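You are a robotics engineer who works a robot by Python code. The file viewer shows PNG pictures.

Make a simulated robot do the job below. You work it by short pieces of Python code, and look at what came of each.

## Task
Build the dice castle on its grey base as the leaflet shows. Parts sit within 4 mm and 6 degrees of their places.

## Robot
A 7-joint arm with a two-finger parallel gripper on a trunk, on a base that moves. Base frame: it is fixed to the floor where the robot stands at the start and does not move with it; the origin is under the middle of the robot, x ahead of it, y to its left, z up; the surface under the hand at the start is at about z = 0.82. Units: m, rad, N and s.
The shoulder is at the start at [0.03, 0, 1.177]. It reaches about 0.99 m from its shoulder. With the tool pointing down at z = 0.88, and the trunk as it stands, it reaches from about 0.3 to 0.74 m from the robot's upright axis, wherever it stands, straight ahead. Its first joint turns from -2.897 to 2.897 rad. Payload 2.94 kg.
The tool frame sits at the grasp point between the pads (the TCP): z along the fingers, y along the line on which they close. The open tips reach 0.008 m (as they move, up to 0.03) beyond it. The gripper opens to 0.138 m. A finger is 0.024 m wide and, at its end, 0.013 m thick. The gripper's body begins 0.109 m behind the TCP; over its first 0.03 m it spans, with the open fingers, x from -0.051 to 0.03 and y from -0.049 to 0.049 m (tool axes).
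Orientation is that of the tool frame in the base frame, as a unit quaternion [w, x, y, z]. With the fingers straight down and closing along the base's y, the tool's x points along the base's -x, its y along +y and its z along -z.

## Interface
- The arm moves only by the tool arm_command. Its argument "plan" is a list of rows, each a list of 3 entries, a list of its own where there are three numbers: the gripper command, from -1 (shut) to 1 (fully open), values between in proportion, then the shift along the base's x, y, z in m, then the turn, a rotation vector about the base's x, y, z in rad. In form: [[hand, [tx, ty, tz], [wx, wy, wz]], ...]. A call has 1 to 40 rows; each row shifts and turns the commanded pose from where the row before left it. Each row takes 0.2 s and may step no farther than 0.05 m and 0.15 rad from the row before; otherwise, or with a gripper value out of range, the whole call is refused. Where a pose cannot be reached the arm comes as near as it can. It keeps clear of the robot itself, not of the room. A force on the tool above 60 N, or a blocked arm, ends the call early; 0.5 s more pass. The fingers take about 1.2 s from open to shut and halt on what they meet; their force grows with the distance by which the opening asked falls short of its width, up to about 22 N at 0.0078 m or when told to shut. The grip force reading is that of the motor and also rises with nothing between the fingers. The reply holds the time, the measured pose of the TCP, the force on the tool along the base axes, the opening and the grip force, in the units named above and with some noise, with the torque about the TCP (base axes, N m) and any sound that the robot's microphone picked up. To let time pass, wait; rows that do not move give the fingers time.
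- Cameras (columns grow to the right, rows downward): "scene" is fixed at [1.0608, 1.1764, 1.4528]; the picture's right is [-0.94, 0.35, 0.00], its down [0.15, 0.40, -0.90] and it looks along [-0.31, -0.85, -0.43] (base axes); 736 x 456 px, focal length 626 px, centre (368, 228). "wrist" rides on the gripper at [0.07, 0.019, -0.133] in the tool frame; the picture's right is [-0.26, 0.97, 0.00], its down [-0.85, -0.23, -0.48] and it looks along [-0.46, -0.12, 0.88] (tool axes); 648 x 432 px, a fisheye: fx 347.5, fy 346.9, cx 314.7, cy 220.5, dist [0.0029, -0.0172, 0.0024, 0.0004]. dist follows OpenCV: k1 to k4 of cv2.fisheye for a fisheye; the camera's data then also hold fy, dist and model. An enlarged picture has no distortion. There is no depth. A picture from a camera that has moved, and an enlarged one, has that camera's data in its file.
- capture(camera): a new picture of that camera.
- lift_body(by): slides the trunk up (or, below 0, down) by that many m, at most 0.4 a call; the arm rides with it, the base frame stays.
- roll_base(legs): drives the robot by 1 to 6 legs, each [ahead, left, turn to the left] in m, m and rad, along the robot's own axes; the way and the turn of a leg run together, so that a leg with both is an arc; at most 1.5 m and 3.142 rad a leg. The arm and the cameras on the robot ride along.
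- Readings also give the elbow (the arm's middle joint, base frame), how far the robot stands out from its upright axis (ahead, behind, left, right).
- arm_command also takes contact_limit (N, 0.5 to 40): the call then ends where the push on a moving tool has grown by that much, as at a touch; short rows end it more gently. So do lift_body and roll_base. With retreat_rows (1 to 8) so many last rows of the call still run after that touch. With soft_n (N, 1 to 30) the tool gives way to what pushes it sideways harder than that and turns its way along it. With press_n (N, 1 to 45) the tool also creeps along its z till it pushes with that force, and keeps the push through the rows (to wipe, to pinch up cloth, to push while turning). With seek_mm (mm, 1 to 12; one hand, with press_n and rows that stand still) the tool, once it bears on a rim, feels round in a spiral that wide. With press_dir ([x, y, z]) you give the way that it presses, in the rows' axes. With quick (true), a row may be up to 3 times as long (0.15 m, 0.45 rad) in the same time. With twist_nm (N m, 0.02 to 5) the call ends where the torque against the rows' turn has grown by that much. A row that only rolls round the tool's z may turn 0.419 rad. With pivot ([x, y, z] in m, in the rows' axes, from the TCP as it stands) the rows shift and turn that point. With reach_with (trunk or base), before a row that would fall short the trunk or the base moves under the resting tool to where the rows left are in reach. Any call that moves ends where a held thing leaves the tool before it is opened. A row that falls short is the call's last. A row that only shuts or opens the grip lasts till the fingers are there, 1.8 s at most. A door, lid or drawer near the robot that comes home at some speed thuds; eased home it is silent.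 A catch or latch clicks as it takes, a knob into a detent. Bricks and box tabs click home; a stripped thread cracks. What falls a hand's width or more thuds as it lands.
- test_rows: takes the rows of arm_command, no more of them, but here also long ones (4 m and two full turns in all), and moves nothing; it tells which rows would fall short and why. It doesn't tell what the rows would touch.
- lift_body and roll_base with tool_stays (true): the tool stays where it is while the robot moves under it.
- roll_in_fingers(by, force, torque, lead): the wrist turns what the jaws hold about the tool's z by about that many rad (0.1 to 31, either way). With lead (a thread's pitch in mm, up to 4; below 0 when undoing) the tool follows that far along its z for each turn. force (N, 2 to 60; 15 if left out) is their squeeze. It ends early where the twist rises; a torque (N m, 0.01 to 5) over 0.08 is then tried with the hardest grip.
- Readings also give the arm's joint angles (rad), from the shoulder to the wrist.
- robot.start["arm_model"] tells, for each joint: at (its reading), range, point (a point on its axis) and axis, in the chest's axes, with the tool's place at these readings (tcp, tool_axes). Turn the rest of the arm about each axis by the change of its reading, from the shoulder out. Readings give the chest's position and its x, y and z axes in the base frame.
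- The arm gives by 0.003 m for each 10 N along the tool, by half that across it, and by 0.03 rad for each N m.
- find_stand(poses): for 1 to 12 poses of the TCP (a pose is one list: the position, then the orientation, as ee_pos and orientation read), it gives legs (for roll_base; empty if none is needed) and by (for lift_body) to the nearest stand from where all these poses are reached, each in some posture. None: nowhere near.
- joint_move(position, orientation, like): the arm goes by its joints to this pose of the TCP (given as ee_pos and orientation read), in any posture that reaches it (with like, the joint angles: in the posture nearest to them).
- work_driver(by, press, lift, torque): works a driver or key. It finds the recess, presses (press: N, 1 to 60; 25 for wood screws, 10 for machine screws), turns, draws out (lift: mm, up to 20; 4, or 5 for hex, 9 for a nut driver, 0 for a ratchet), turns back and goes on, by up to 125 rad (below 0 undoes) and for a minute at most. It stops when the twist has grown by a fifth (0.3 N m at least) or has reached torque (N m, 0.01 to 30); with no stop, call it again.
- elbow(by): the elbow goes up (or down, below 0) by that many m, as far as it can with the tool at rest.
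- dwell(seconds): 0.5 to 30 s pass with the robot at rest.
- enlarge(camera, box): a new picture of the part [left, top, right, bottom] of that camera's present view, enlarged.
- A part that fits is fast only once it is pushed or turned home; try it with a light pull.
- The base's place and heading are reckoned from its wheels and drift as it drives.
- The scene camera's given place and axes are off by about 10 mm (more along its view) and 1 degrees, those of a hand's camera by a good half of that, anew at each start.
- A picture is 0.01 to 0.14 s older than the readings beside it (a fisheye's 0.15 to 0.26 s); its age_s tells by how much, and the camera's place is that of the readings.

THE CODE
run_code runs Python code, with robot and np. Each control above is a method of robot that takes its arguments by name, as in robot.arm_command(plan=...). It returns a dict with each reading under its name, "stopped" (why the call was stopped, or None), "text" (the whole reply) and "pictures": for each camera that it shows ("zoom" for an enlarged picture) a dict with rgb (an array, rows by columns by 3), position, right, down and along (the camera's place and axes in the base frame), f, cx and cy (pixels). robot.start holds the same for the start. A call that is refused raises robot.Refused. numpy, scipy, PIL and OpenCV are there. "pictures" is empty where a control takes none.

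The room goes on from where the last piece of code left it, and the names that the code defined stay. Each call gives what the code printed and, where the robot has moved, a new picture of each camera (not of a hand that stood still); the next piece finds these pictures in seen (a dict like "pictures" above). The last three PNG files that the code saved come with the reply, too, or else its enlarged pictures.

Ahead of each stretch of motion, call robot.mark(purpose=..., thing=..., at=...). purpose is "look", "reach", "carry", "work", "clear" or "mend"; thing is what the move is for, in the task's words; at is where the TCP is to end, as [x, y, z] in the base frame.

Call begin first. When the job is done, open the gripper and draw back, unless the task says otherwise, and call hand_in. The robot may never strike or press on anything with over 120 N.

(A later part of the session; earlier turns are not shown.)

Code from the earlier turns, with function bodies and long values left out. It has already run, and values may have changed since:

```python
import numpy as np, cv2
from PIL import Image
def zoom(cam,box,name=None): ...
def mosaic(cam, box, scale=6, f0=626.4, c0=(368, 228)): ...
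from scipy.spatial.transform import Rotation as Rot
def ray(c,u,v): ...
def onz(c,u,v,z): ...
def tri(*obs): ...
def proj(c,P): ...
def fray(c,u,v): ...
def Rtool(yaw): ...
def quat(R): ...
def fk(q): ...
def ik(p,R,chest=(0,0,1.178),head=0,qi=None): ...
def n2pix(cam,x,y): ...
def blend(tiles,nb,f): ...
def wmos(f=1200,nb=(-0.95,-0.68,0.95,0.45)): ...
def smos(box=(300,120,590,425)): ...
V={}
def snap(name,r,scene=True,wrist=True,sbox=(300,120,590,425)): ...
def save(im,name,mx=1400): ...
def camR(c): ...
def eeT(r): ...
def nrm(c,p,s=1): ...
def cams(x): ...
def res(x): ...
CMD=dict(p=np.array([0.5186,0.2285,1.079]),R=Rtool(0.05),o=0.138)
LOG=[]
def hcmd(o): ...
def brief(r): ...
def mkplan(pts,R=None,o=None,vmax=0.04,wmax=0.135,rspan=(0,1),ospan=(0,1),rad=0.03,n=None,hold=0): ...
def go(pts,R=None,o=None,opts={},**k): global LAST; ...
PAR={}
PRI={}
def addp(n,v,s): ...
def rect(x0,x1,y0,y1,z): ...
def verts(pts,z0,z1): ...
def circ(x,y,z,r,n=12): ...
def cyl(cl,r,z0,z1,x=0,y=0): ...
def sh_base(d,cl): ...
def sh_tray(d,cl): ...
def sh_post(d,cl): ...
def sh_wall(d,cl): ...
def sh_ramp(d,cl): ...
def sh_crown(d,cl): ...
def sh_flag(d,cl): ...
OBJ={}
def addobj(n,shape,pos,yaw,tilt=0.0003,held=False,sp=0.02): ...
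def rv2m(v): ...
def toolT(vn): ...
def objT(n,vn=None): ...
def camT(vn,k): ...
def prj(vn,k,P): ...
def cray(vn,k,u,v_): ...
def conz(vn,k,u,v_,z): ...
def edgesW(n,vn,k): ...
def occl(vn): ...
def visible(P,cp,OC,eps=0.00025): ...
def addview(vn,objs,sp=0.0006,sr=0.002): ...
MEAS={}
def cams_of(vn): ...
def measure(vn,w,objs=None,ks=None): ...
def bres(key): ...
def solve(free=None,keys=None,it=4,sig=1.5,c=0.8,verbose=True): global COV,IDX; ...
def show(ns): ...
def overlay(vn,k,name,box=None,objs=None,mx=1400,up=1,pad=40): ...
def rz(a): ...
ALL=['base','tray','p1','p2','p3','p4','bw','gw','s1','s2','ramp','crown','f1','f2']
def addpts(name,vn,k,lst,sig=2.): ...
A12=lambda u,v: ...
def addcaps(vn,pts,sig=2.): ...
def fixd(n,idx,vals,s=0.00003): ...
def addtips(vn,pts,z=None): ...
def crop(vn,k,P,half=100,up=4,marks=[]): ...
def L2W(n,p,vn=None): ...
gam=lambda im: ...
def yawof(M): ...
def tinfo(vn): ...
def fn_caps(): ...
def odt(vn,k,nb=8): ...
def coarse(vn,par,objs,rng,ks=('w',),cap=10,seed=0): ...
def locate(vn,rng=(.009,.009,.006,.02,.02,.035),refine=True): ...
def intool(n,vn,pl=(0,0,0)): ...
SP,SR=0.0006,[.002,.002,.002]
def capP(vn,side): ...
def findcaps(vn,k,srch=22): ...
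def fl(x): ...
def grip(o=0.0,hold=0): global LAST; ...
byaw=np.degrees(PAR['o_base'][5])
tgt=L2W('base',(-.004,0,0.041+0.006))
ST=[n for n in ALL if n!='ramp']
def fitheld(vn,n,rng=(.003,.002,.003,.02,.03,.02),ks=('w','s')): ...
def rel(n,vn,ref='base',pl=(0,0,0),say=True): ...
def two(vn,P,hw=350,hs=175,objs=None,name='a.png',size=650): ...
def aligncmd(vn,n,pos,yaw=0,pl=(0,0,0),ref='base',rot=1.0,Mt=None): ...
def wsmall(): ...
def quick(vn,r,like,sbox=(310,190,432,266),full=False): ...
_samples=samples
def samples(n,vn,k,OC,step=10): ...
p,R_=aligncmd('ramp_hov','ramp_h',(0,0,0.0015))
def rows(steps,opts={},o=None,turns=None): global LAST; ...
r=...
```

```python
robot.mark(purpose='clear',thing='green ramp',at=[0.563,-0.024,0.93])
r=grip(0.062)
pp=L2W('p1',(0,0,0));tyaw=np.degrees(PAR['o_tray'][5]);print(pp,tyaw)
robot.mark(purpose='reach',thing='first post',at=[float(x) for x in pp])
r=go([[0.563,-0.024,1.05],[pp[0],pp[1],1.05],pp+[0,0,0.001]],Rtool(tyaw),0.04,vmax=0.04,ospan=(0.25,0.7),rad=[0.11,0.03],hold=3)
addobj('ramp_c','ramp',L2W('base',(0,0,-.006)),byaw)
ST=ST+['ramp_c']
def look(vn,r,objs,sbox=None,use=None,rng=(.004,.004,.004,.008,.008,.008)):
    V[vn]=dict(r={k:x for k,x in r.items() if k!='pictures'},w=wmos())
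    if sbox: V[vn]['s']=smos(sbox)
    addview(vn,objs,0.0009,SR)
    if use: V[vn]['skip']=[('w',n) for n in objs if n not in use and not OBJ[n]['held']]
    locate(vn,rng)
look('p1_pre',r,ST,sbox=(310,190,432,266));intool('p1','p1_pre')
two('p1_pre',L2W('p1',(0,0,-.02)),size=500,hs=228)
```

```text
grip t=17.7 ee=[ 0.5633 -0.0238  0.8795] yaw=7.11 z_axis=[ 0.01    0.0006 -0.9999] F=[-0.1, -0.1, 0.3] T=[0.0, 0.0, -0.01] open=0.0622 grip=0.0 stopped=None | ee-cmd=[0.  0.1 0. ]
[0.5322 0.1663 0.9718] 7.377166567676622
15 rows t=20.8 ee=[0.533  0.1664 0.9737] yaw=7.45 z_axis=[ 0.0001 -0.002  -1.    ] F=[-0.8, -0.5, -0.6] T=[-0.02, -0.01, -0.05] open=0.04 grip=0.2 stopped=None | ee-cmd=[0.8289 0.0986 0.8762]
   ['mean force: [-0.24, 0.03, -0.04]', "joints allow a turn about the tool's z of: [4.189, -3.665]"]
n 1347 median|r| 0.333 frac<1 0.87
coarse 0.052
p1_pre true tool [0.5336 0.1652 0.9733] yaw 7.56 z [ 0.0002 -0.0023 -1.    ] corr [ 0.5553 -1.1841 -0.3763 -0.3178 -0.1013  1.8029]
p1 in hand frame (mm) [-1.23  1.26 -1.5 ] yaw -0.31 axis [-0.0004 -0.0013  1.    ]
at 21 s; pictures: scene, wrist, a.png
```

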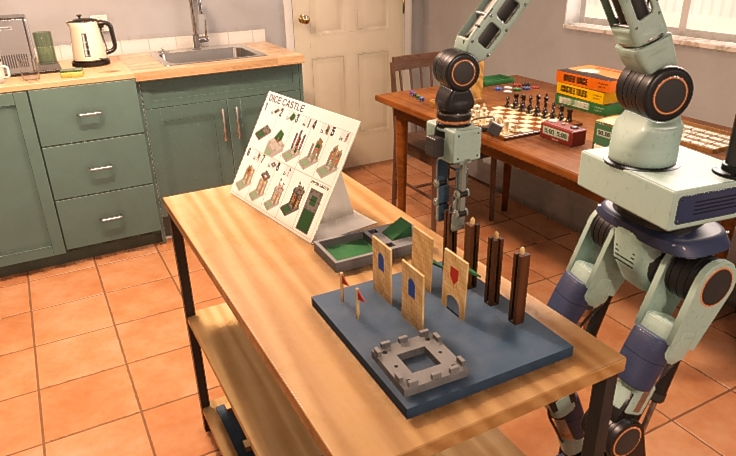

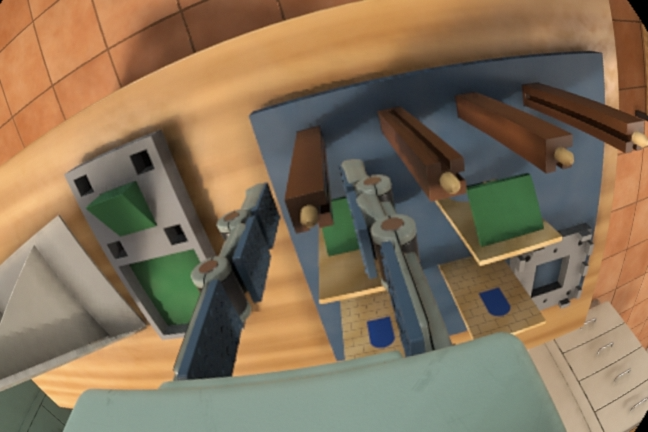

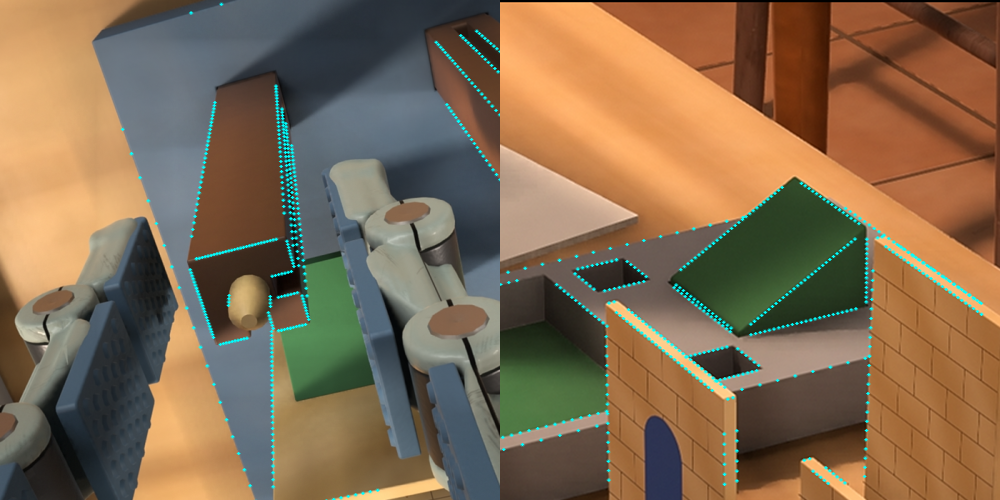

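```python
solve(it=3,c=0.6);show(['scene','mount','fs','o_base','o_tray','o_ramp_c']+[n for n in PAR if n.startswith('v_')])
intool('p1','p1_pre');byaw=np.degrees(PAR['o_base'][5]);tyaw=np.degrees(PAR['o_tray'][5])
def closeon(n,vn,pl=(0,0,0),omid=0.028,gain=1.0):
    global LAST
    p,_=toolT(vn);d=(L2W(n,pl)-p)*gain;d[2]=0
    r=robot.arm_command(plan=[[hcmd(omid),[float(x) for x in d],[0,0,0]],[-1,[0,0,0],[0,0,0]]]);CMD['o']=0;CMD['p']=CMD['p']+d;LAST=r;print('close',brief(r));return r
r=closeon('p1','p1_pre')
assert 0.016<r['opening']<0.023
def carry_post(sock,yaw,zc,hov=0.008,via=None,rspan=(0,1)):
    tgt=L2W('base',(sock[0]*.04,sock[1]*.04,0.1515+hov))
    robot.mark(purpose='carry',thing='post',at=[float(x) for x in tgt-[0,0,hov+.02]])
    p0=CMD['p']
    return go([[p0[0],p0[1],zc]]+(via or [])+[[tgt[0],tgt[1],zc],tgt],yaw,vmax=0.04,rad=[zc-p0[2]-0.035]+[0.05]*len(via or [])+[0.03],rspan=rspan,hold=3)
r=carry_post((-1,-1),Rtool(byaw),1.045)
ST.remove('p1');POSTFOOT=True
addobj('p1_h','post',[0,0,-.0015],0,0.02,held=True,sp=0.003)
PRI['d_post'][1][3]=0.005
CB=(330,125,440,275)
look('p1_hov',r,ST+['p1_h'],CB,use=['base','tray','ramp_c'])
two('p1_hov',L2W('p1_h',(0,0,-.075),'p1_hov'),hw=400,hs=280)
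```

```text
n 8295 median|r| 0.178 frac<1 0.95
scene [ -1.9   -5.36   3.15 -15.43 -16.45   5.48] +- [1.3  1.31 1.43 0.43 0.47 1.06]
mount [  6.63   5.16 -16.43  -2.02  -7.02   5.81] +- [0.17 0.18 1.07 0.83 0.86 0.96]
fs [-0.68  0.22] +- [1.36 0.67]
o_base [568.82 -23.8  843.76   0.     0.     7.06] +- [0.33 0.29 1.09 0.02 0.02 0.06]
o_tray [638.9  317.09 837.57  -0.     0.     7.34] +- [0.37 0.31 1.09 0.02 0.02 0.06]
o_ramp_c [569.6  -24.81 836.81   0.    -0.     6.96] +- [0.45 0.66 1.3  0.02 0.02 0.18]
v_start [-0.39 -1.77 -0.62 -0.47 -0.05 -0.74] +- [0.36 0.48 0.4  1.27 1.15 0.91]
v_stand [-2.47 -2.94  0.52 -0.76  1.14 -0.59] +- [0.34 0.32 0.3  0.84 0.9  0.83]
v_ramp_hi [ -2.22  -1.95  -0.01  -1.07   1.28 -24.08] +- [0.44 0.33 0.31 1.03 0.97 0.89]
v_ramp_lo [ 0.4   1.14  3.39 -4.34  1.53 -0.35] +- [0.44 0.31 0.29 0.98 0.92 0.9 ]
v_ramp_lo2 [ 0.43  1.23  0.02 -2.1   0.31 -0.36] +- [0.44 0.31 0.29 0.96 0.9  0.89]
v_ramp_hov [-0.18 -0.23 -0.96 -0.5  -0.3  -0.87] +- [0.31 0.29 0.28 1.28 1.26 0.91]
v_ramp_2 [-0.02 -0.54  0.96 -0.06 -2.66  0.61] +- [0.31 0.29 0.28 1.69 1.39 0.98]
v_ramp_3 [-0.02 -0.21 -0.15  0.43 -1.41  0.96] +- [0.31 0.29 0.28 1.71 1.4  0.98]
v_p1_pre [ 0.38 -0.18 -0.23 -0.27  1.04  1.08] +- [0.3  0.3  0.28 0.82 0.87 0.82]
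p1 in hand frame (mm) [-1.13  1.24 -1.66] yaw -0.01 axis [-0.0014 -0.0019  1.    ]
close t=21.5 ee=[0.5319 0.1685 0.9733] yaw=7.45 z_axis=[ 0.0001 -0.002  -1.    ] F=[-0.1, 0.0, 1.0] T=[0.02, 0.02, -0.02] open=0.0201 grip=21.8 stopped=None | ee-cmd=[1.0147 1.1232 0.4762]
14 rows t=24.4 ee=[ 0.5351 -0.0679  1.0037] yaw=7.11 z_axis=[-0.0001  0.002  -1.    ] F=[0.4, 0.5, -0.9] T=[-0.02, -0.01, 0.0] open=0.0201 grip=22.0 stopped=None | ee-cmd=[1.0576 0.5118 0.4398]
   ['mean force: [-0.04, -0.39, -0.48]', "joints allow a turn about the tool's z of: [4.538, -3.142]"]
n 222 median|r| 0.195 frac<1 0.9
coarse 0.062
p1_hov true tool [ 0.535  -0.0678  1.0038] yaw 7.17 z [-0.0025 -0.0004 -1.    ] corr [-0.1002  0.0643  0.091  -2.4359  2.4033  1.1403]
at 24 s; pictures: scene, wrist, a.png
```

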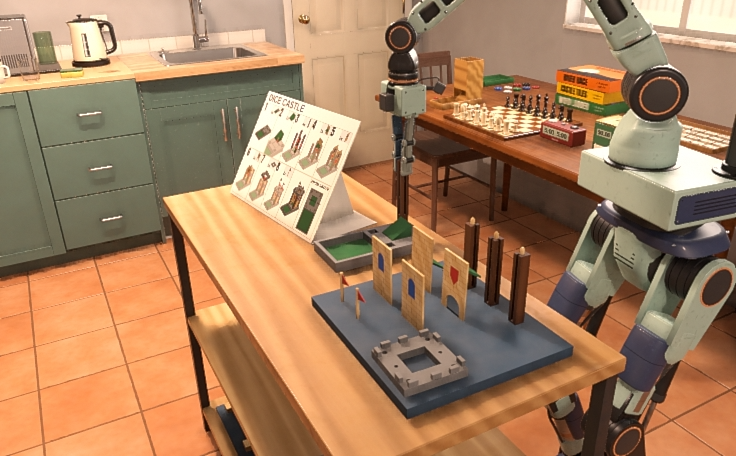

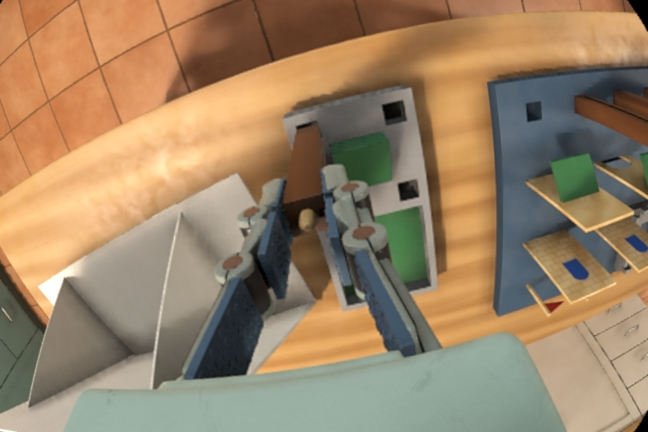

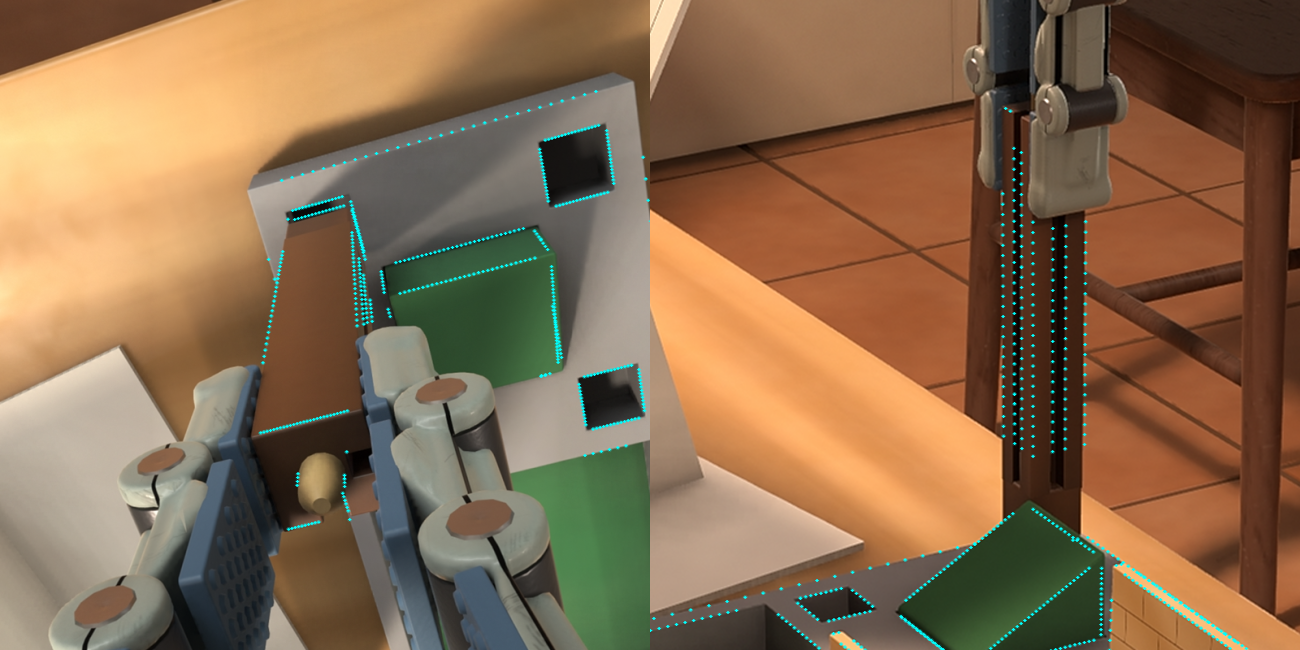

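```python
POSTFOOT=False
fitheld('p1_hov','p1_h',rng=(.002,.001,.002,.01,.01,.02));rel('p1_h','p1_hov',pl=(0,0,-.15))
def wz(vn,P,half=54):
    p,R_=camT(vn,'w');q=R_.T@(P-p);u=n2pix('wrist',q[0]/q[2],q[1]/q[2])
    z=dict(zoom('wrist',[u[0]-half,u[1]-half,u[0]+half,u[1]+half]));z['cx']-=.5;z['cy']-=.5;V[vn]['z']=z
vn='p1_hov';F_=L2W('p1_h',(0,0,-.15),vn);wz(vn,F_)
mk=[L2W('p1_h',(i*.01,j*.01,z),vn) for i in(-1,1) for j in(-1,1) for z in(-.13,-.15)]
Image.fromarray(gam(np.hstack([crop(vn,'z',F_,150,2,mk),crop(vn,'s',F_+[0,0,.01],60,5,mk)]))).save('a.png')
```

```text
n 266 median|r| 0.196 frac<1 0.98
coarse 0.047
o_p1_h [ 0.04  0.05 -1.07 -0.18 -0.22 -0.45] +- [0.12 0.1  0.27 0.07 0.09 0.32]
p1_h (0, 0, -0.15) in base [-38.75 -39.99   8.96] yaw -0.33 axis [-0.0013  0.0033  1.    ]
at 24 s; pictures: a.png
```

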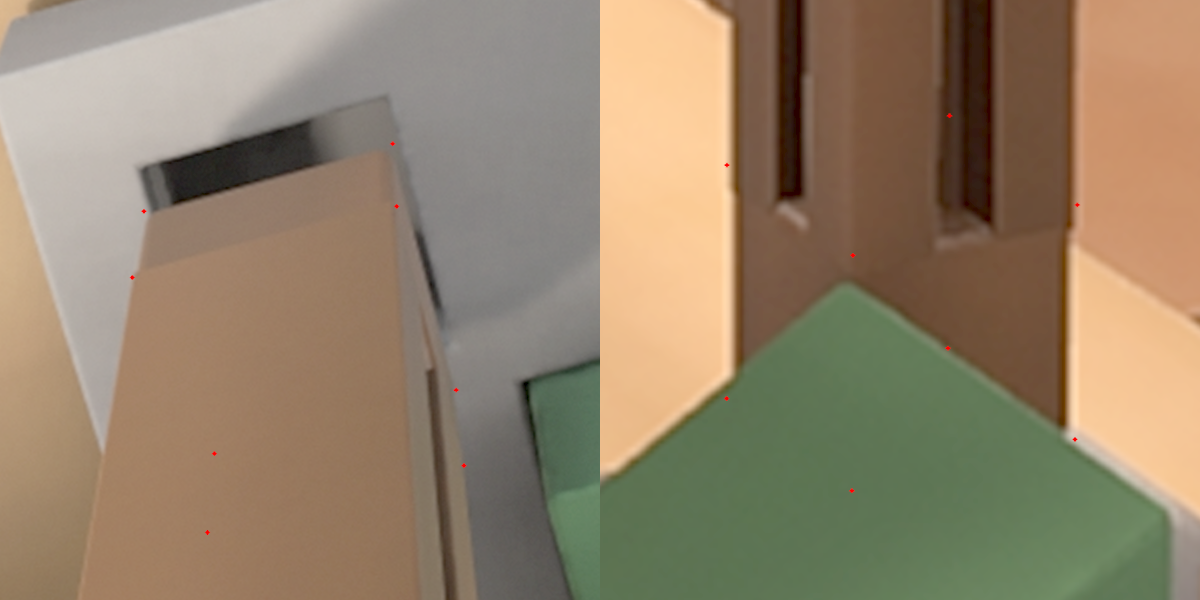

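```python
def track(vn,r,like,n,sbox):
    quick(vn,r,like,sbox)
    for w in (4,2.5):
        measure(vn,w,[n]);solve(['o_'+n,'v_'+vn],[k for k in MEAS if k[0]==vn or k[2]==n],verbose=False)
Z3=[(0,0,0)]*3
def insert_post(n,sock,yaw,vn):
    pos=np.array([sock[0]*.04,sock[1]*.04,0]);pl=(0,0,-.15)
    p,R_=aligncmd(vn,n,pos+[0,0,.003],yaw,pl)
    r=go([p],R_,n=2,hold=3);v2=vn+'2';track(v2,r,vn,n,CB);d,M=rel(n,v2,pl=pl)
    e=objT('base')[1]@(pos-d);e[2]=0
    if np.linalg.norm(e)>0.0016: print('too far off');return v2
    r=rows([e*0.85+[0,0,-.001],(0,0,-.0015),(0,0,-.002),(0,0,-.003),(0,0,-.005),(0,0,-.005),(0,0,-.003),(0,0,-.002),(0,0,-.0015),(0,0,-.0015)]+Z3,dict(contact_limit=5))
    v3=vn+'3';track(v3,r,v2,n,CB);rel(n,v3,pl=pl);return v3
vn=insert_post('p1_h',(-1,-1),0,'p1_hov')
two(vn,L2W('p1_h',(0,0,-.075),vn),hw=400,hs=280,size=500)
```

```text
shift mm [-0.99 -0.64 -5.96] turn mrad [3.1 1.7 5.7]
5 rows t=25.5 ee=[ 0.534  -0.0688  0.9983] yaw=7.11 z_axis=[-0.0001  0.002  -1.    ] F=[-0.5, 0.1, 0.4] T=[0.02, -0.01, -0.02] open=0.0201 grip=22.3 stopped=None | ee-cmd=[0.9468 0.2473 0.9985]
   ['mean force: [-0.08, -0.02, -0.52]', "joints allow a turn about the tool's z of: [4.538, -3.142]"]
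n 193 median|r| 0.192 frac<1 0.89
coarse 0.068
p1_hov2 true tool [ 0.5335 -0.0689  0.9977] yaw 7.15 z [-0.0026  0.0006 -1.    ] corr [-0.5176 -0.0966 -0.5645 -1.4334  2.4304  0.7827]
p1_h (0, 0, -0.15) in base [-40.26 -40.74   2.85] yaw -0.42 axis [-0.0013  0.0016  1.    ]
t=27.9 ee=[ 0.5334 -0.0663  0.9756] yaw=7.11 z_axis=[-0.0001  0.002  -1.    ] F=[-0.6, -0.1, 0.2] T=[0.02, 0.03, -0.02] open=0.0201 grip=22.1 stopped=stopped in row 9: the force on the tool changed by as much as was asked; the commanded pose now lies on the row's line, as far along as the tool got | ee-cmd=[0.2062 2.0936 3.7985]
   ["stopped in row 9: the force on the tool changed by as much as was asked; the commanded pose now lies on the row's line, as far along as the tool got"]
n 183 median|r| 0.224 frac<1 0.86
coarse 0.068
p1_hov3 true tool [ 0.5335 -0.0678  0.9752] yaw 7.12 z [-0.0009 -0.0006 -1.    ] corr [ 0.1223 -1.4738 -0.3832 -2.5841  0.7274  0.1112]
p1_h (0, 0, -0.15) in base [-39.97 -39.86 -19.64] yaw -0.37 axis [-0.0017  0.0031  1.    ]
at 28 s; pictures: scene, wrist, a.png
```

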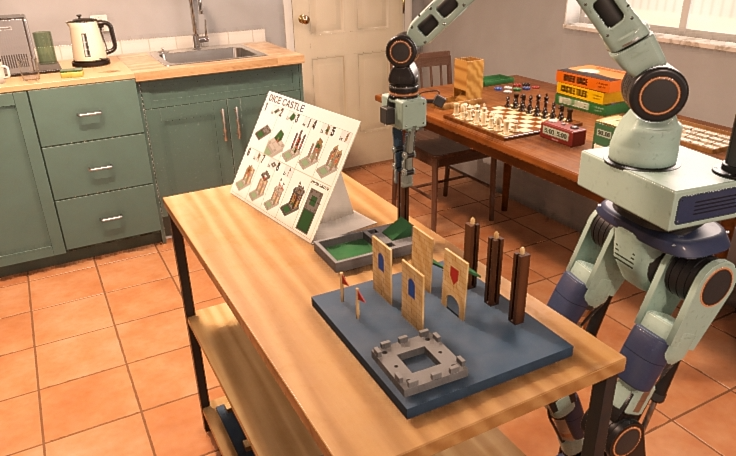

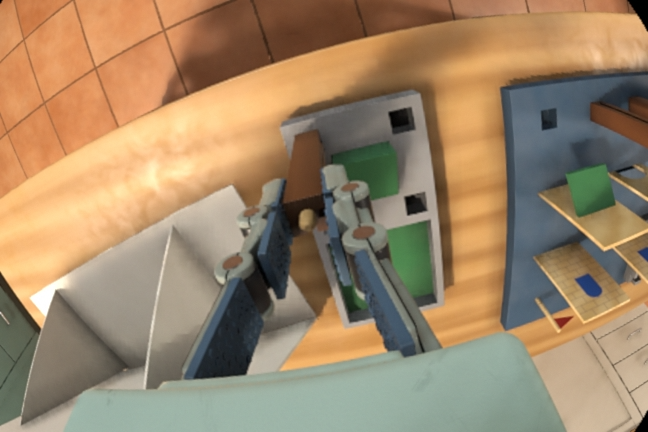

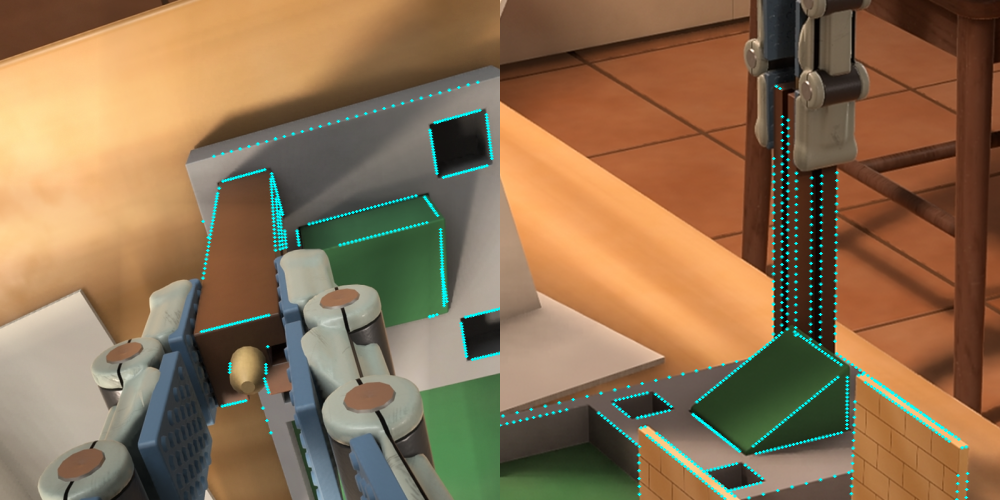

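```python
def to_post(n,yaw,label,zc=1.05,rspan=(0.2,0.8)):
    pp=L2W(n,(0,0,0));p0=CMD['p']
    robot.mark(purpose='reach',thing=label,at=[float(x) for x in pp])
    return go([[p0[0],p0[1],zc],[pp[0],pp[1],zc],pp+[0,0,0.001]],yaw,0.04,vmax=0.04,rad=[0.03,0.03],rspan=rspan,hold=3)
def release(o,thing):
    robot.mark(purpose='clear',thing=thing,at=[float(x) for x in CMD['p']+[0,0,.06]]);return grip(o)
r=release(0.04,'first post')
r=to_post('p2',Rtool(tyaw),'second post')
addobj('c1','post',L2W('base',(-.04,-.04,.13)),byaw,0.02,sp=0.003);ST.append('c1')
look('p2_pre',r,ST,CB);intool('p2','p2_pre')
def fitstatic(vn,ns):
    for w in (6,4,2.5):
        measure(vn,w,ns);solve(['o_'+n for n in ns],[k for k in MEAS if k[0]==vn and k[2] in ns],it=3,c=w/3,verbose=False)
    for n in ns: rel(n,vn)
fitstatic('p2_pre',['c1'])
LC=np.array([[0.6128,-0.1301,1.0857],[0.7525,-0.0906,0.8256]])
ims=[]
for vn in('start','p1_pre'):
    im=V[vn]['w']['rgb'].copy()
    for t in np.linspace(0,1,40):
        u=prj(vn,'w',LC[0]*t+LC[1]*(1-t))[0]
        if abs(u).max()<1e4: cv2.circle(im,(int(u[0]),int(u[1])),6,(255,0,0),-1)
    ims.append(cv2.resize(im[700:,:1200],None,fx=.5,fy=.5,interpolation=cv2.INTER_AREA))
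Image.fromarray(np.hstack(ims)).save('a.png')
```

```text
grip t=28.7 ee=[ 0.5334 -0.0663  0.9756] yaw=7.68 z_axis=[-0.002  -0.0001 -1.    ] F=[0.7, -0.6, -0.1] T=[0.01, 0.0, -0.04] open=0.0404 grip=0.0 stopped=None | ee-cmd=[0. 0. 0.]
16 rows t=32.0 ee=[0.5227 0.2362 0.9726] yaw=7.68 z_axis=[-0.002  -0.0001 -1.    ] F=[-0.1, -0.3, 0.1] T=[-0.01, -0.01, 0.01] open=0.0404 grip=0.1 stopped=None | ee-cmd=[-0.3532 -0.5317 -0.0501]
   ['mean force: [-0.09, 0.12, 0.27]', "joints allow a turn about the tool's z of: [4.014, -3.84]"]
n 1142 median|r| 0.269 frac<1 0.92
coarse 0.045
p2_pre true tool [0.5222 0.2363 0.9715] yaw 7.64 z [-0.0025 -0.0016 -1.    ] corr [-0.495   0.1458 -1.1202 -1.429   0.5338 -0.6539]
p2 in hand frame (mm) [0.89 0.27 0.17] yaw 89.79 axis [-0.004 -0.001  1.   ]
c1 (0, 0, 0) in base [-40.18 -39.91 130.21] yaw 0.00 axis [0.0009 0.0028 1.    ]
at 32 s; pictures: scene, wrist, a.png
```

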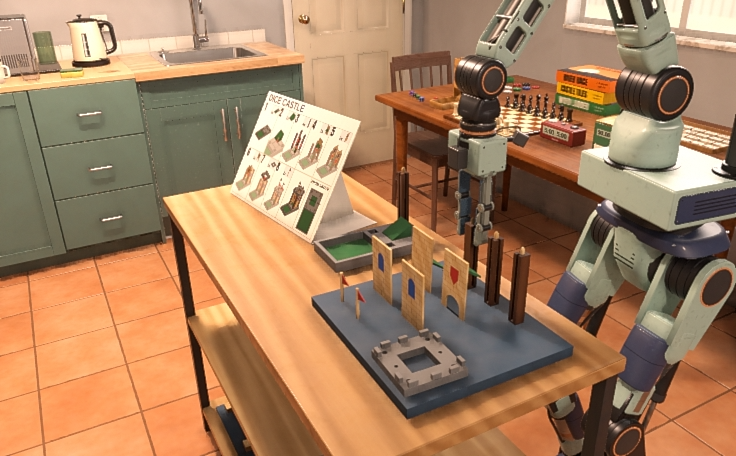

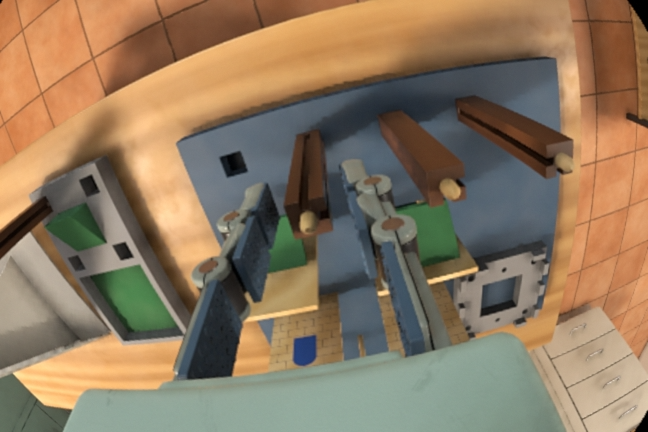

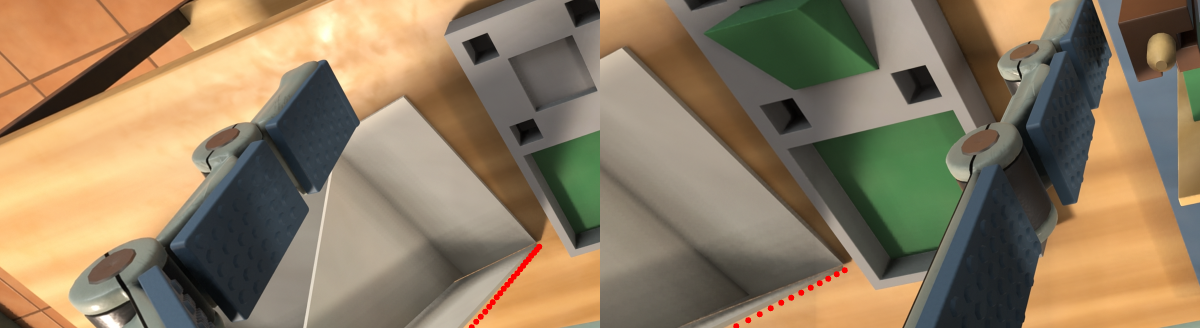

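```python
r=closeon('p2','p2_pre');assert 0.016<r['opening']<0.023
r=carry_post((1,-1),Rtool(byaw+0.2),1.045,via=[[0.535,0.10,1.045]])
ST.remove('p2');addobj('p2_h','post',[0,0,0],90,0.02,held=True,sp=0.003)
look('p2_hov',r,ST+['p2_h'],CB,use=['base','tray','ramp_c'])
fitheld('p2_hov','p2_h',rng=(.002,.001,.002,.01,.01,.02));d,M=rel('p2_h','p2_hov',pl=(0,0,-.15))
vn='p2_hov'
if np.linalg.norm(d[:2]-[.04,-.04])<0.004: vn=insert_post('p2_h',(1,-1),90,'p2_hov')
two(vn,L2W('p2_h',(0,0,-.075),vn),hw=400,hs=280,size=500)
```

```text
close t=33.0 ee=[0.524  0.237  0.9721] yaw=7.22 z_axis=[-0.004  -0.0003 -1.    ] F=[1.0, 0.2, -0.6] T=[0.02, -0.03, 0.0] open=0.0199 grip=22.0 stopped=None | ee-cmd=[ 0.0985 -0.1175 -0.5501]
16 rows t=36.3 ee=[ 0.6142 -0.0612  1.0034] yaw=7.22 z_axis=[-0.004  -0.0003 -1.    ] F=[0.8, -0.3, -0.7] T=[0.01, 0.02, -0.01] open=0.0199 grip=21.6 stopped=None | ee-cmd=[ 0.7636 -2.617   0.1424]
   ['mean force: [0.1, 0.14, -0.64]', "joints allow a turn about the tool's z of: [4.189, -2.967]"]
n 347 median|r| 0.237 frac<1 0.89
coarse 0.059
p2_hov true tool [ 0.6148 -0.0611  1.0028] yaw 7.25 z [-0.0022 -0.0001 -1.    ] corr [ 0.5599  0.068  -0.6478  0.1566 -1.8258  0.4363]
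n 251 median|r| 0.276 frac<1 0.97
coarse 0.055
o_p2_h [-1.05 -0.1   0.58  0.27 -0.12 89.89] +- [0.16 0.08 0.34 0.05 0.12 0.26]
p2_h (0, 0, -0.15) in base [ 39.96 -42.06   9.58] yaw 90.08 axis [-0.     -0.0049  1.    ]
shift mm [-0.3   2.77 -6.57] turn mrad [-4.9 -0.6 -1.4]
5 rows t=37.4 ee=[ 0.615  -0.0585  0.997 ] yaw=7.22 z_axis=[-0.004  -0.0003 -1.    ] F=[0.1, -0.6, -0.1] T=[-0.01, 0.03, 0.03] open=0.0199 grip=22.0 stopped=None | ee-cmd=[ 1.8614 -2.6913  0.3166]
   ['mean force: [-0.14, -0.06, -0.63]', "joints allow a turn about the tool's z of: [4.189, -2.967]"]
n 320 median|r| 0.343 frac<1 0.77
coarse 0.069
p2_hov2 true tool [ 0.6149 -0.0582  0.9966] yaw 7.25 z [-0.0048 -0.0008 -1.    ] corr [-0.0692  0.269  -0.3534 -0.5248  0.8055  0.457 ]
p2_h (0, 0, -0.15) in base [ 40.17 -39.23   3.35] yaw 90.06 axis [ 0.0017 -0.0048  1.    ]
t=40.1 ee=[ 0.6138 -0.0589  0.974 ] yaw=7.11 z_axis=[-0.0017 -0.0041 -1.    ] F=[0.6, -0.5, -0.4] T=[-0.03, 0.01, 0.02] open=0.0199 grip=22.1 stopped=stopped in row 11: the force on the tool changed by as much as was asked; the commanded pose now lies on the row's line, as far along as the tool got | ee-cmd=[ 0.7251 -2.424   2.8166]
   ["stopped in row 11: the force on the tool changed by as much as was asked; the commanded pose now lies on the row's line, as far along as the tool got"]
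n 310 median|r| 0.357 frac<1 0.8
coarse 0.077
p2_hov3 true tool [ 0.614  -0.0584  0.974 ] yaw 7.18 z [-0.0032 -0.0021 -1.    ] corr [ 0.2239  0.4503 -0.0127  1.9811  1.4107  1.2107]
p2_h (0, 0, -0.15) in base [ 39.6  -39.6  -19.38] yaw 90.02 axis [ 0.0009 -0.0043  1.    ]
at 40 s; pictures: scene, wrist, a.png
```

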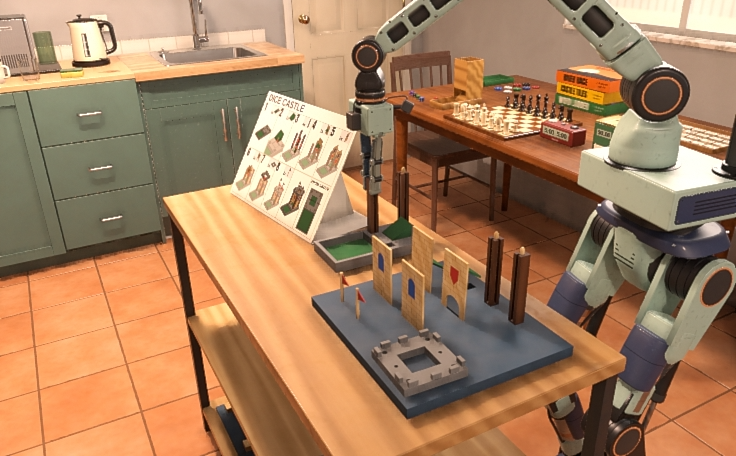

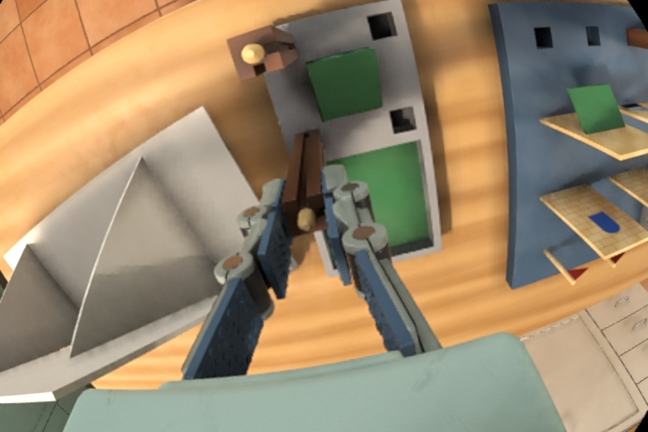

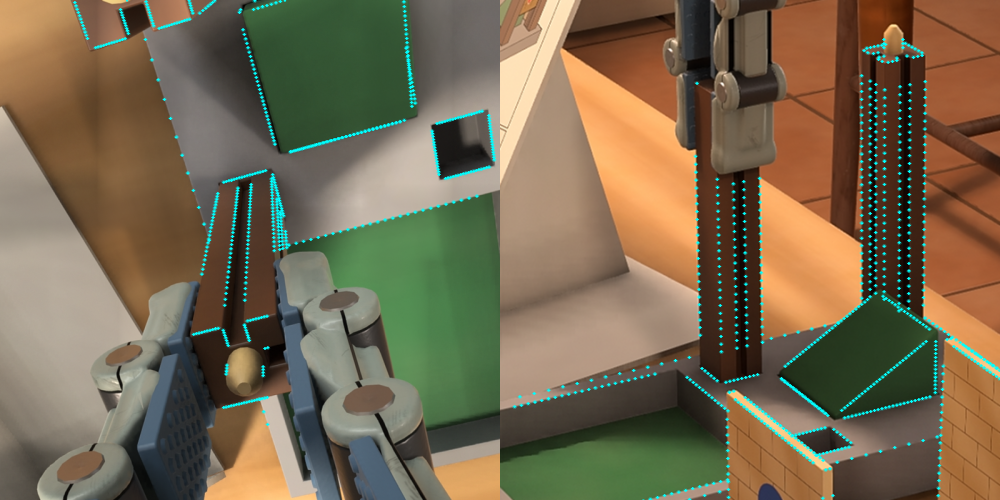

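```python
CMD['p']=np.array([0.6138,-0.058,0.974])
_rows=rows
def rows(steps,opts={},o=None,turns=None):
    pe=CMD['p']+np.sum(steps,0);r=_rows(steps,opts,o,turns)
    if r['stopped']: CMD['p']=np.array([pe[0],pe[1],r['ee_pos'][2]])
    return r
r=release(0.04,'second post')
r=to_post('p3',Rtool(tyaw+90),'third post',rspan=(0.17,0.85))
addobj('c2','post',L2W('base',(.04,-.04,.13)),byaw+90,0.02,sp=0.003);ST.append('c2')
measure('p1_pre',3,['ramp_c'],['s']);solve(['o_ramp_c'],[k for k in MEAS if k[2]=='ramp_c'])
look('p3_pre',r,ST,CB);intool('p3','p3_pre');fitstatic('p3_pre',['c1','c2']);rel('ramp_c','p3_pre')
two('p3_pre',L2W('p3',(0,0,-.02)),size=400,hs=280)
```

```text
grip t=40.9 ee=[ 0.6137 -0.0589  0.974 ] yaw=7.11 z_axis=[-0.0017 -0.0041 -1.    ] F=[0.4, -0.2, 0.3] T=[0.02, 0.01, 0.02] open=0.0403 grip=0.2 stopped=None | ee-cmd=[-0.1 -0.9  0. ]
22 rows t=45.4 ee=[0.515  0.3066 0.9725] yaw=97.29 z_axis=[ 0.0002 -0.0028 -1.    ] F=[0.7, -0.3, -1.0] T=[0.0, 0.05, 0.02] open=0.0403 grip=0.0 stopped=None | ee-cmd=[ 0.9102  0.4002 -0.1254]
   ['mean force: [-0.2, 0.02, -0.58]', "joints allow a turn about the tool's z of: [5.411, -2.443]"]
n 498 median|r| 0.492 frac<1 0.84
n 820 median|r| 0.337 frac<1 0.9
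coarse 0.038
p3_pre true tool [0.5161 0.3067 0.9723] yaw 97.34 z [ 0.0012 -0.0036 -1.    ] corr [ 1.0564  0.0768 -0.1571 -0.7688 -1.0279  0.8318]
p3 in hand frame (mm) [-0.22  2.01 -0.72] yaw -90.07 axis [-0.0044  0.0003  1.    ]
c1 (0, 0, 0) in base [-40.11 -39.8  130.25] yaw -0.11 axis [0.0009 0.0025 1.    ]
c2 (0, 0, 0) in base [ 39.83 -40.1  130.04] yaw 89.55 axis [0.0002 0.0007 1.    ]
ramp_c (0, 0, 0) in base [ 0.57 -0.39 -6.22] yaw -0.17 axis [ 0.     -0.0001  1.    ]
at 45 s; pictures: scene, wrist, a.png
```

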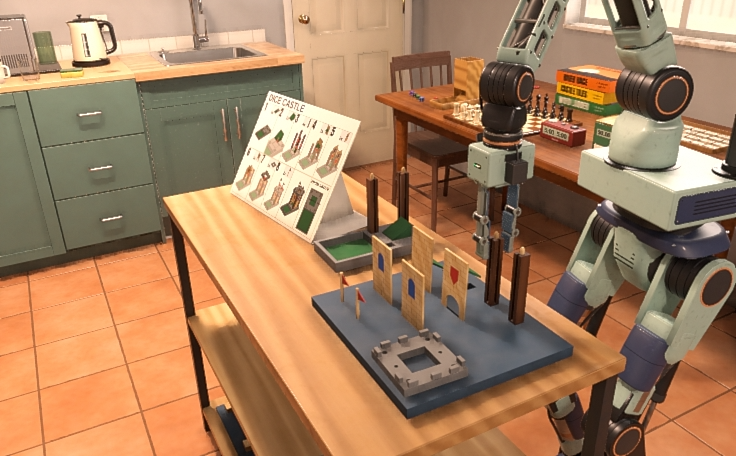

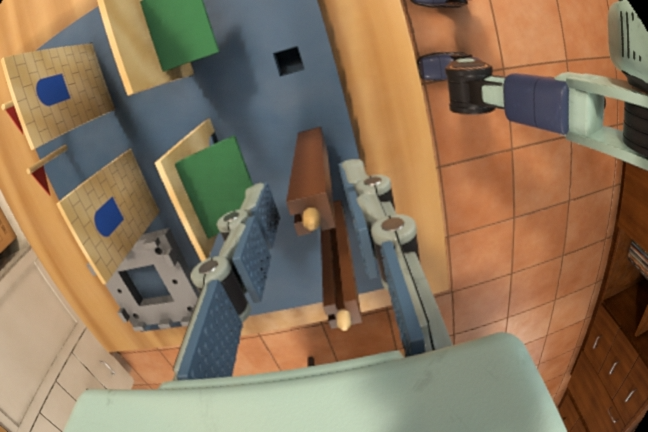

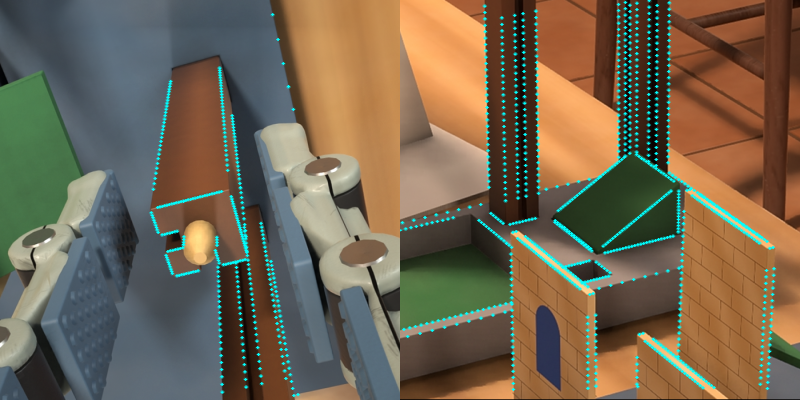

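```python
r=closeon('p3','p3_pre');assert 0.016<r['opening']<0.023
r=carry_post((1,1),np.array([0,0,np.radians(byaw-tyaw-180)]),1.045,via=[[0.528,0.11,1.045]],rspan=(0.09,0.92))
ST.remove('p3');addobj('p3_h','post',[0,0,-.0005],-90,0.02,held=True,sp=0.003)
look('p3_hov',r,ST+['p3_h'],CB,use=['base','tray','ramp_c','c1','c2'])
fitheld('p3_hov','p3_h',rng=(.002,.001,.002,.01,.01,.02));d,M=rel('p3_h','p3_hov',pl=(0,0,-.15))
vn='p3_hov'
if np.linalg.norm(d[:2]-[.04,.04])<0.004: vn=insert_post('p3_h',(1,1),180,'p3_hov')
two(vn,L2W('p3_h',(0,0,-.075),vn),hw=400,hs=280,size=500)
```

```text
close t=46.1 ee=[0.5143 0.3058 0.972 ] yaw=97.29 z_axis=[ 0.0002 -0.0028 -1.    ] F=[0.5, 0.1, -1.1] T=[-0.02, 0.03, 0.03] open=0.0199 grip=21.5 stopped=None | ee-cmd=[ 2.1769  0.0772 -0.6254]
31 rows t=52.7 ee=[0.6062 0.0206 1.0027] yaw=-82.87 z_axis=[ 0.0011  0.0043 -1.    ] F=[-0.1, -0.5, -0.3] T=[0.0, -0.02, -0.02] open=0.0199 grip=21.7 stopped=None | ee-cmd=[ 2.5925 -0.2109 -0.5581]
   ['mean force: [0.29, -0.14, -0.23]', "joints allow a turn about the tool's z of: [2.618, -4.887]"]
n 290 median|r| 0.237 frac<1 0.93
coarse 0.037
p3_hov true tool [0.6058 0.0202 1.0031] yaw -82.78 z [ 0.0012  0.0043 -1.    ] corr [-0.4384 -0.4277  0.3524 -0.0124 -0.0904  1.5861]
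n 144 median|r| 0.183 frac<1 0.94
coarse 0.154
o_p3_h [  1.04  -0.01   0.55   0.03  -0.09 -90.3 ] +- [0.15 0.1  0.29 0.1  0.2  0.31]
p3_h (0, 0, -0.15) in base [42.41 38.45  9.84] yaw 179.87 axis [-0.0024 -0.0026  1.    ]
shift mm [-2.28  1.67 -6.84] turn mrad [-2.9  2.   2.3]
5 rows t=53.8 ee=[0.6024 0.0223 0.9948] yaw=-82.78 z_axis=[-0.0026 -0.003  -1.    ] F=[0.0, -0.6, -0.3] T=[-0.04, 0.0, 0.01] open=0.0199 grip=21.8 stopped=None | ee-cmd=[ 1.0701 -0.1806 -1.6169]
   ['mean force: [-0.25, -0.11, -0.29]', "joints allow a turn about the tool's z of: [2.618, -4.887]"]
n 271 median|r| 0.244 frac<1 0.92
coarse 0.04
p3_hov2 true tool [0.603  0.0224 0.9963] yaw -82.79 z [-0.0019 -0.0029 -1.    ] corr [ 0.6435  0.0841  1.5247  0.1232 -0.7907 -0.0649]
p3_h (0, 0, -0.15) in base [39.37 39.91  2.98] yaw 179.81 axis [0.0013 0.0051 1.    ]
t=56.6 ee=[0.6031 0.0226 0.9734] yaw=-82.78 z_axis=[-0.0026 -0.003  -1.    ] F=[0.2, -0.4, 1.0] T=[0.04, -0.01, 0.01] open=0.0199 grip=21.8 stopped=stopped in row 11: the force on the tool changed by as much as was asked; the commanded pose now lies on the row's line, as far along as the tool got | ee-cmd=[ 1.2456 -0.022   2.4831]
   ["stopped in row 11: the force on the tool changed by as much as was asked; the commanded pose now lies on the row's line, as far along as the tool got"]
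n 256 median|r| 0.247 frac<1 0.93
coarse 0.034
p3_hov3 true tool [0.6034 0.0227 0.9736] yaw -82.80 z [-0.0017 -0.0026 -1.    ] corr [ 0.2566  0.0639  0.2427  0.4004 -0.9193 -0.2679]
p3_h (0, 0, -0.15) in base [ 39.81  40.21 -19.66] yaw 179.77 axis [0.0005 0.0045 1.    ]
at 57 s; pictures: scene, wrist, a.png
```

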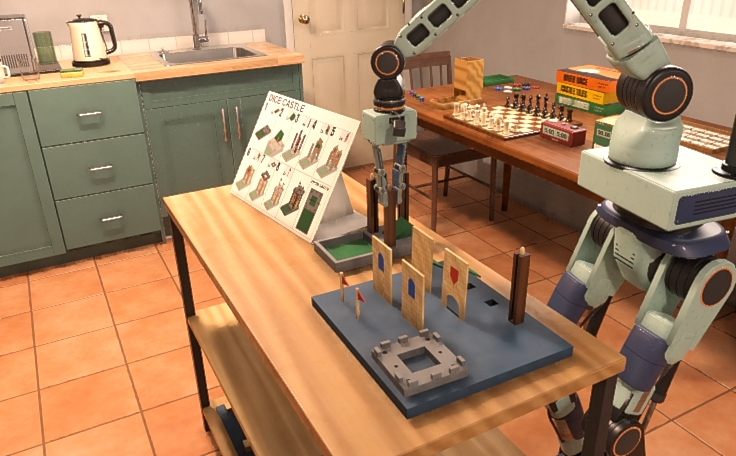

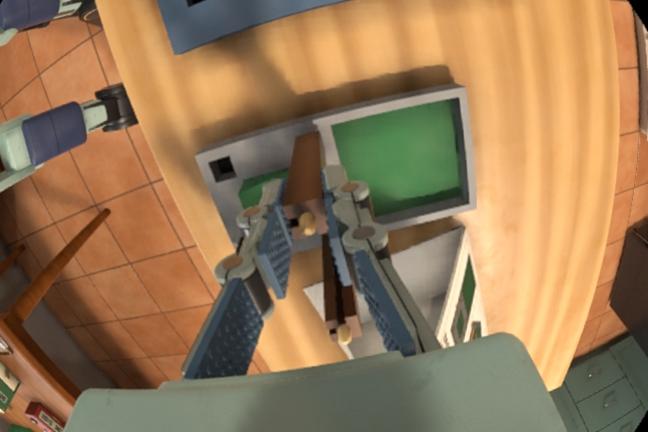

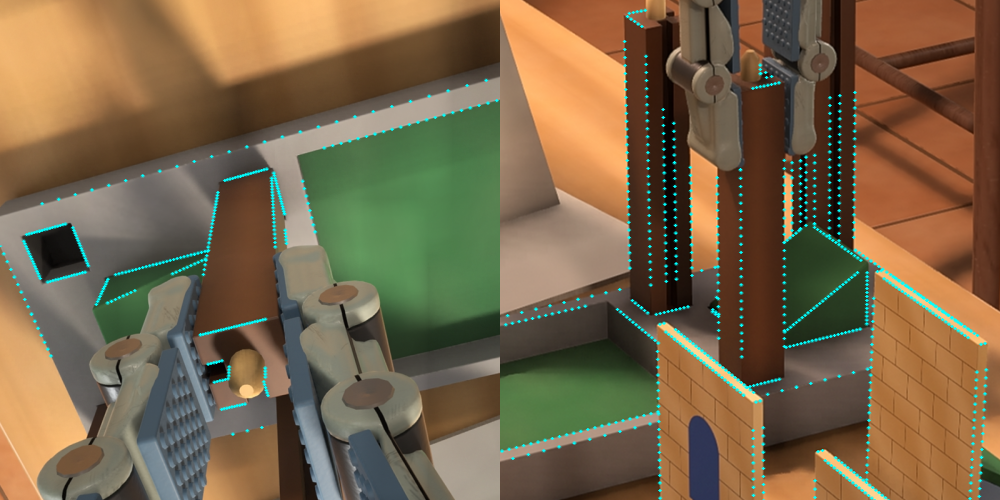

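```python
CMD['p']=CMD['p']+[0.001,0,0]
r=release(0.04,'third post')
r=to_post('p4',Rtool(tyaw-90),'fourth post',rspan=(0,1))
addobj('c3','post',L2W('base',(.04,.04,.13)),byaw+180,0.02,sp=0.003);ST.append('c3')
look('p4_pre',r,ST,CB);intool('p4','p4_pre');fitstatic('p4_pre',['c3'])
assert np.linalg.norm((L2W('p4',(0,0,0))-toolT('p4_pre')[0])[:2])<0.004
r=closeon('p4','p4_pre');assert 0.016<r['opening']<0.023
r=carry_post((-1,1),Rtool(byaw-90),1.045)
ST.remove('p4');addobj('p4_h','post',[0,0,-.0005],0,0.02,held=True,sp=0.003)
look('p4_hov',r,ST+['p4_h'],CB,use=['base','tray','ramp_c','c1','c2'])
fitheld('p4_hov','p4_h',rng=(.002,.001,.002,.01,.01,.02));d,M=rel('p4_h','p4_hov',pl=(0,0,-.15))
vn='p4_hov'
two(vn,L2W('p4_h',(0,0,-.075),vn),hw=400,hs=280,size=500)
```

```text
grip t=57.1 ee=[0.603  0.0226 0.9734] yaw=-82.78 z_axis=[-0.0026 -0.003  -1.    ] F=[1.3, -0.6, -0.2] T=[-0.02, -0.03, 0.0] open=0.0407 grip=0.0 stopped=None | ee-cmd=[ 0.1456 -0.022   0.    ]
18 rows t=60.8 ee=[0.5059 0.3758 0.972 ] yaw=-82.78 z_axis=[-0.0026 -0.003  -1.    ] F=[-0.4, -1.1, -0.4] T=[0.01, -0.01, 0.0] open=0.0407 grip=0.2 stopped=None | ee-cmd=[ 0.757   0.1141 -0.621 ]
   ['mean force: [0.13, -0.1, -0.06]', "joints allow a turn about the tool's z of: [2.094, -5.76]"]
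n 659 median|r| 0.362 frac<1 0.87
coarse 0.047
p4_pre true tool [0.5054 0.3761 0.9716] yaw -82.81 z [-0.0012 -0.0031 -1.    ] corr [-0.463   0.3172 -0.3749 -0.0999 -1.451  -0.4208]
p4 in hand frame (mm) [ 0.39 -0.35 -0.01] yaw 0.07 axis [ 0.0027 -0.0017  1.    ]
c3 (0, 0, 0) in base [ 40.12  40.9  130.45] yaw 179.20 axis [-0.0002  0.0009  1.    ]
close t=61.8 ee=[0.5059 0.3758 0.972 ] yaw=-82.78 z_axis=[-0.0026 -0.003  -1.    ] F=[-0.6, -0.3, -1.1] T=[0.01, 0.01, -0.02] open=0.02 grip=21.4 stopped=None | ee-cmd=[ 1.051   0.5454 -0.621 ]
17 rows t=65.3 ee=[0.5242 0.0107 1.0048] yaw=-82.78 z_axis=[-0.0026 -0.003  -1.    ] F=[0.4, -0.8, -0.5] T=[0.02, 0.01, -0.03] open=0.02 grip=22.4 stopped=None | ee-cmd=[-0.0136 -0.2821  1.5393]
   ['mean force: [0.1, -0.2, -0.35]', "joints allow a turn about the tool's z of: [2.793, -4.887]"]
n 462 median|r| 0.348 frac<1 0.89
coarse 0.042
p4_hov true tool [0.525  0.0108 1.0047] yaw -82.76 z [-0.0002 -0.0016 -1.    ] corr [ 0.7532  0.0753 -0.1449  1.3688 -2.4764  0.3803]
n 202 median|r| 0.13 frac<1 0.98
coarse 0.077
o_p4_h [ 0.03  0.04  0.39  0.04  0.1  -0.11] +- [0.23 0.11 0.48 0.08 0.18 0.29]
p4_h (0, 0, -0.15) in base [-39.2   39.69  11.28] yaw -89.92 axis [-0.0003 -0.0001  1.    ]
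at 65 s; pictures: scene, wrist, a.png
```

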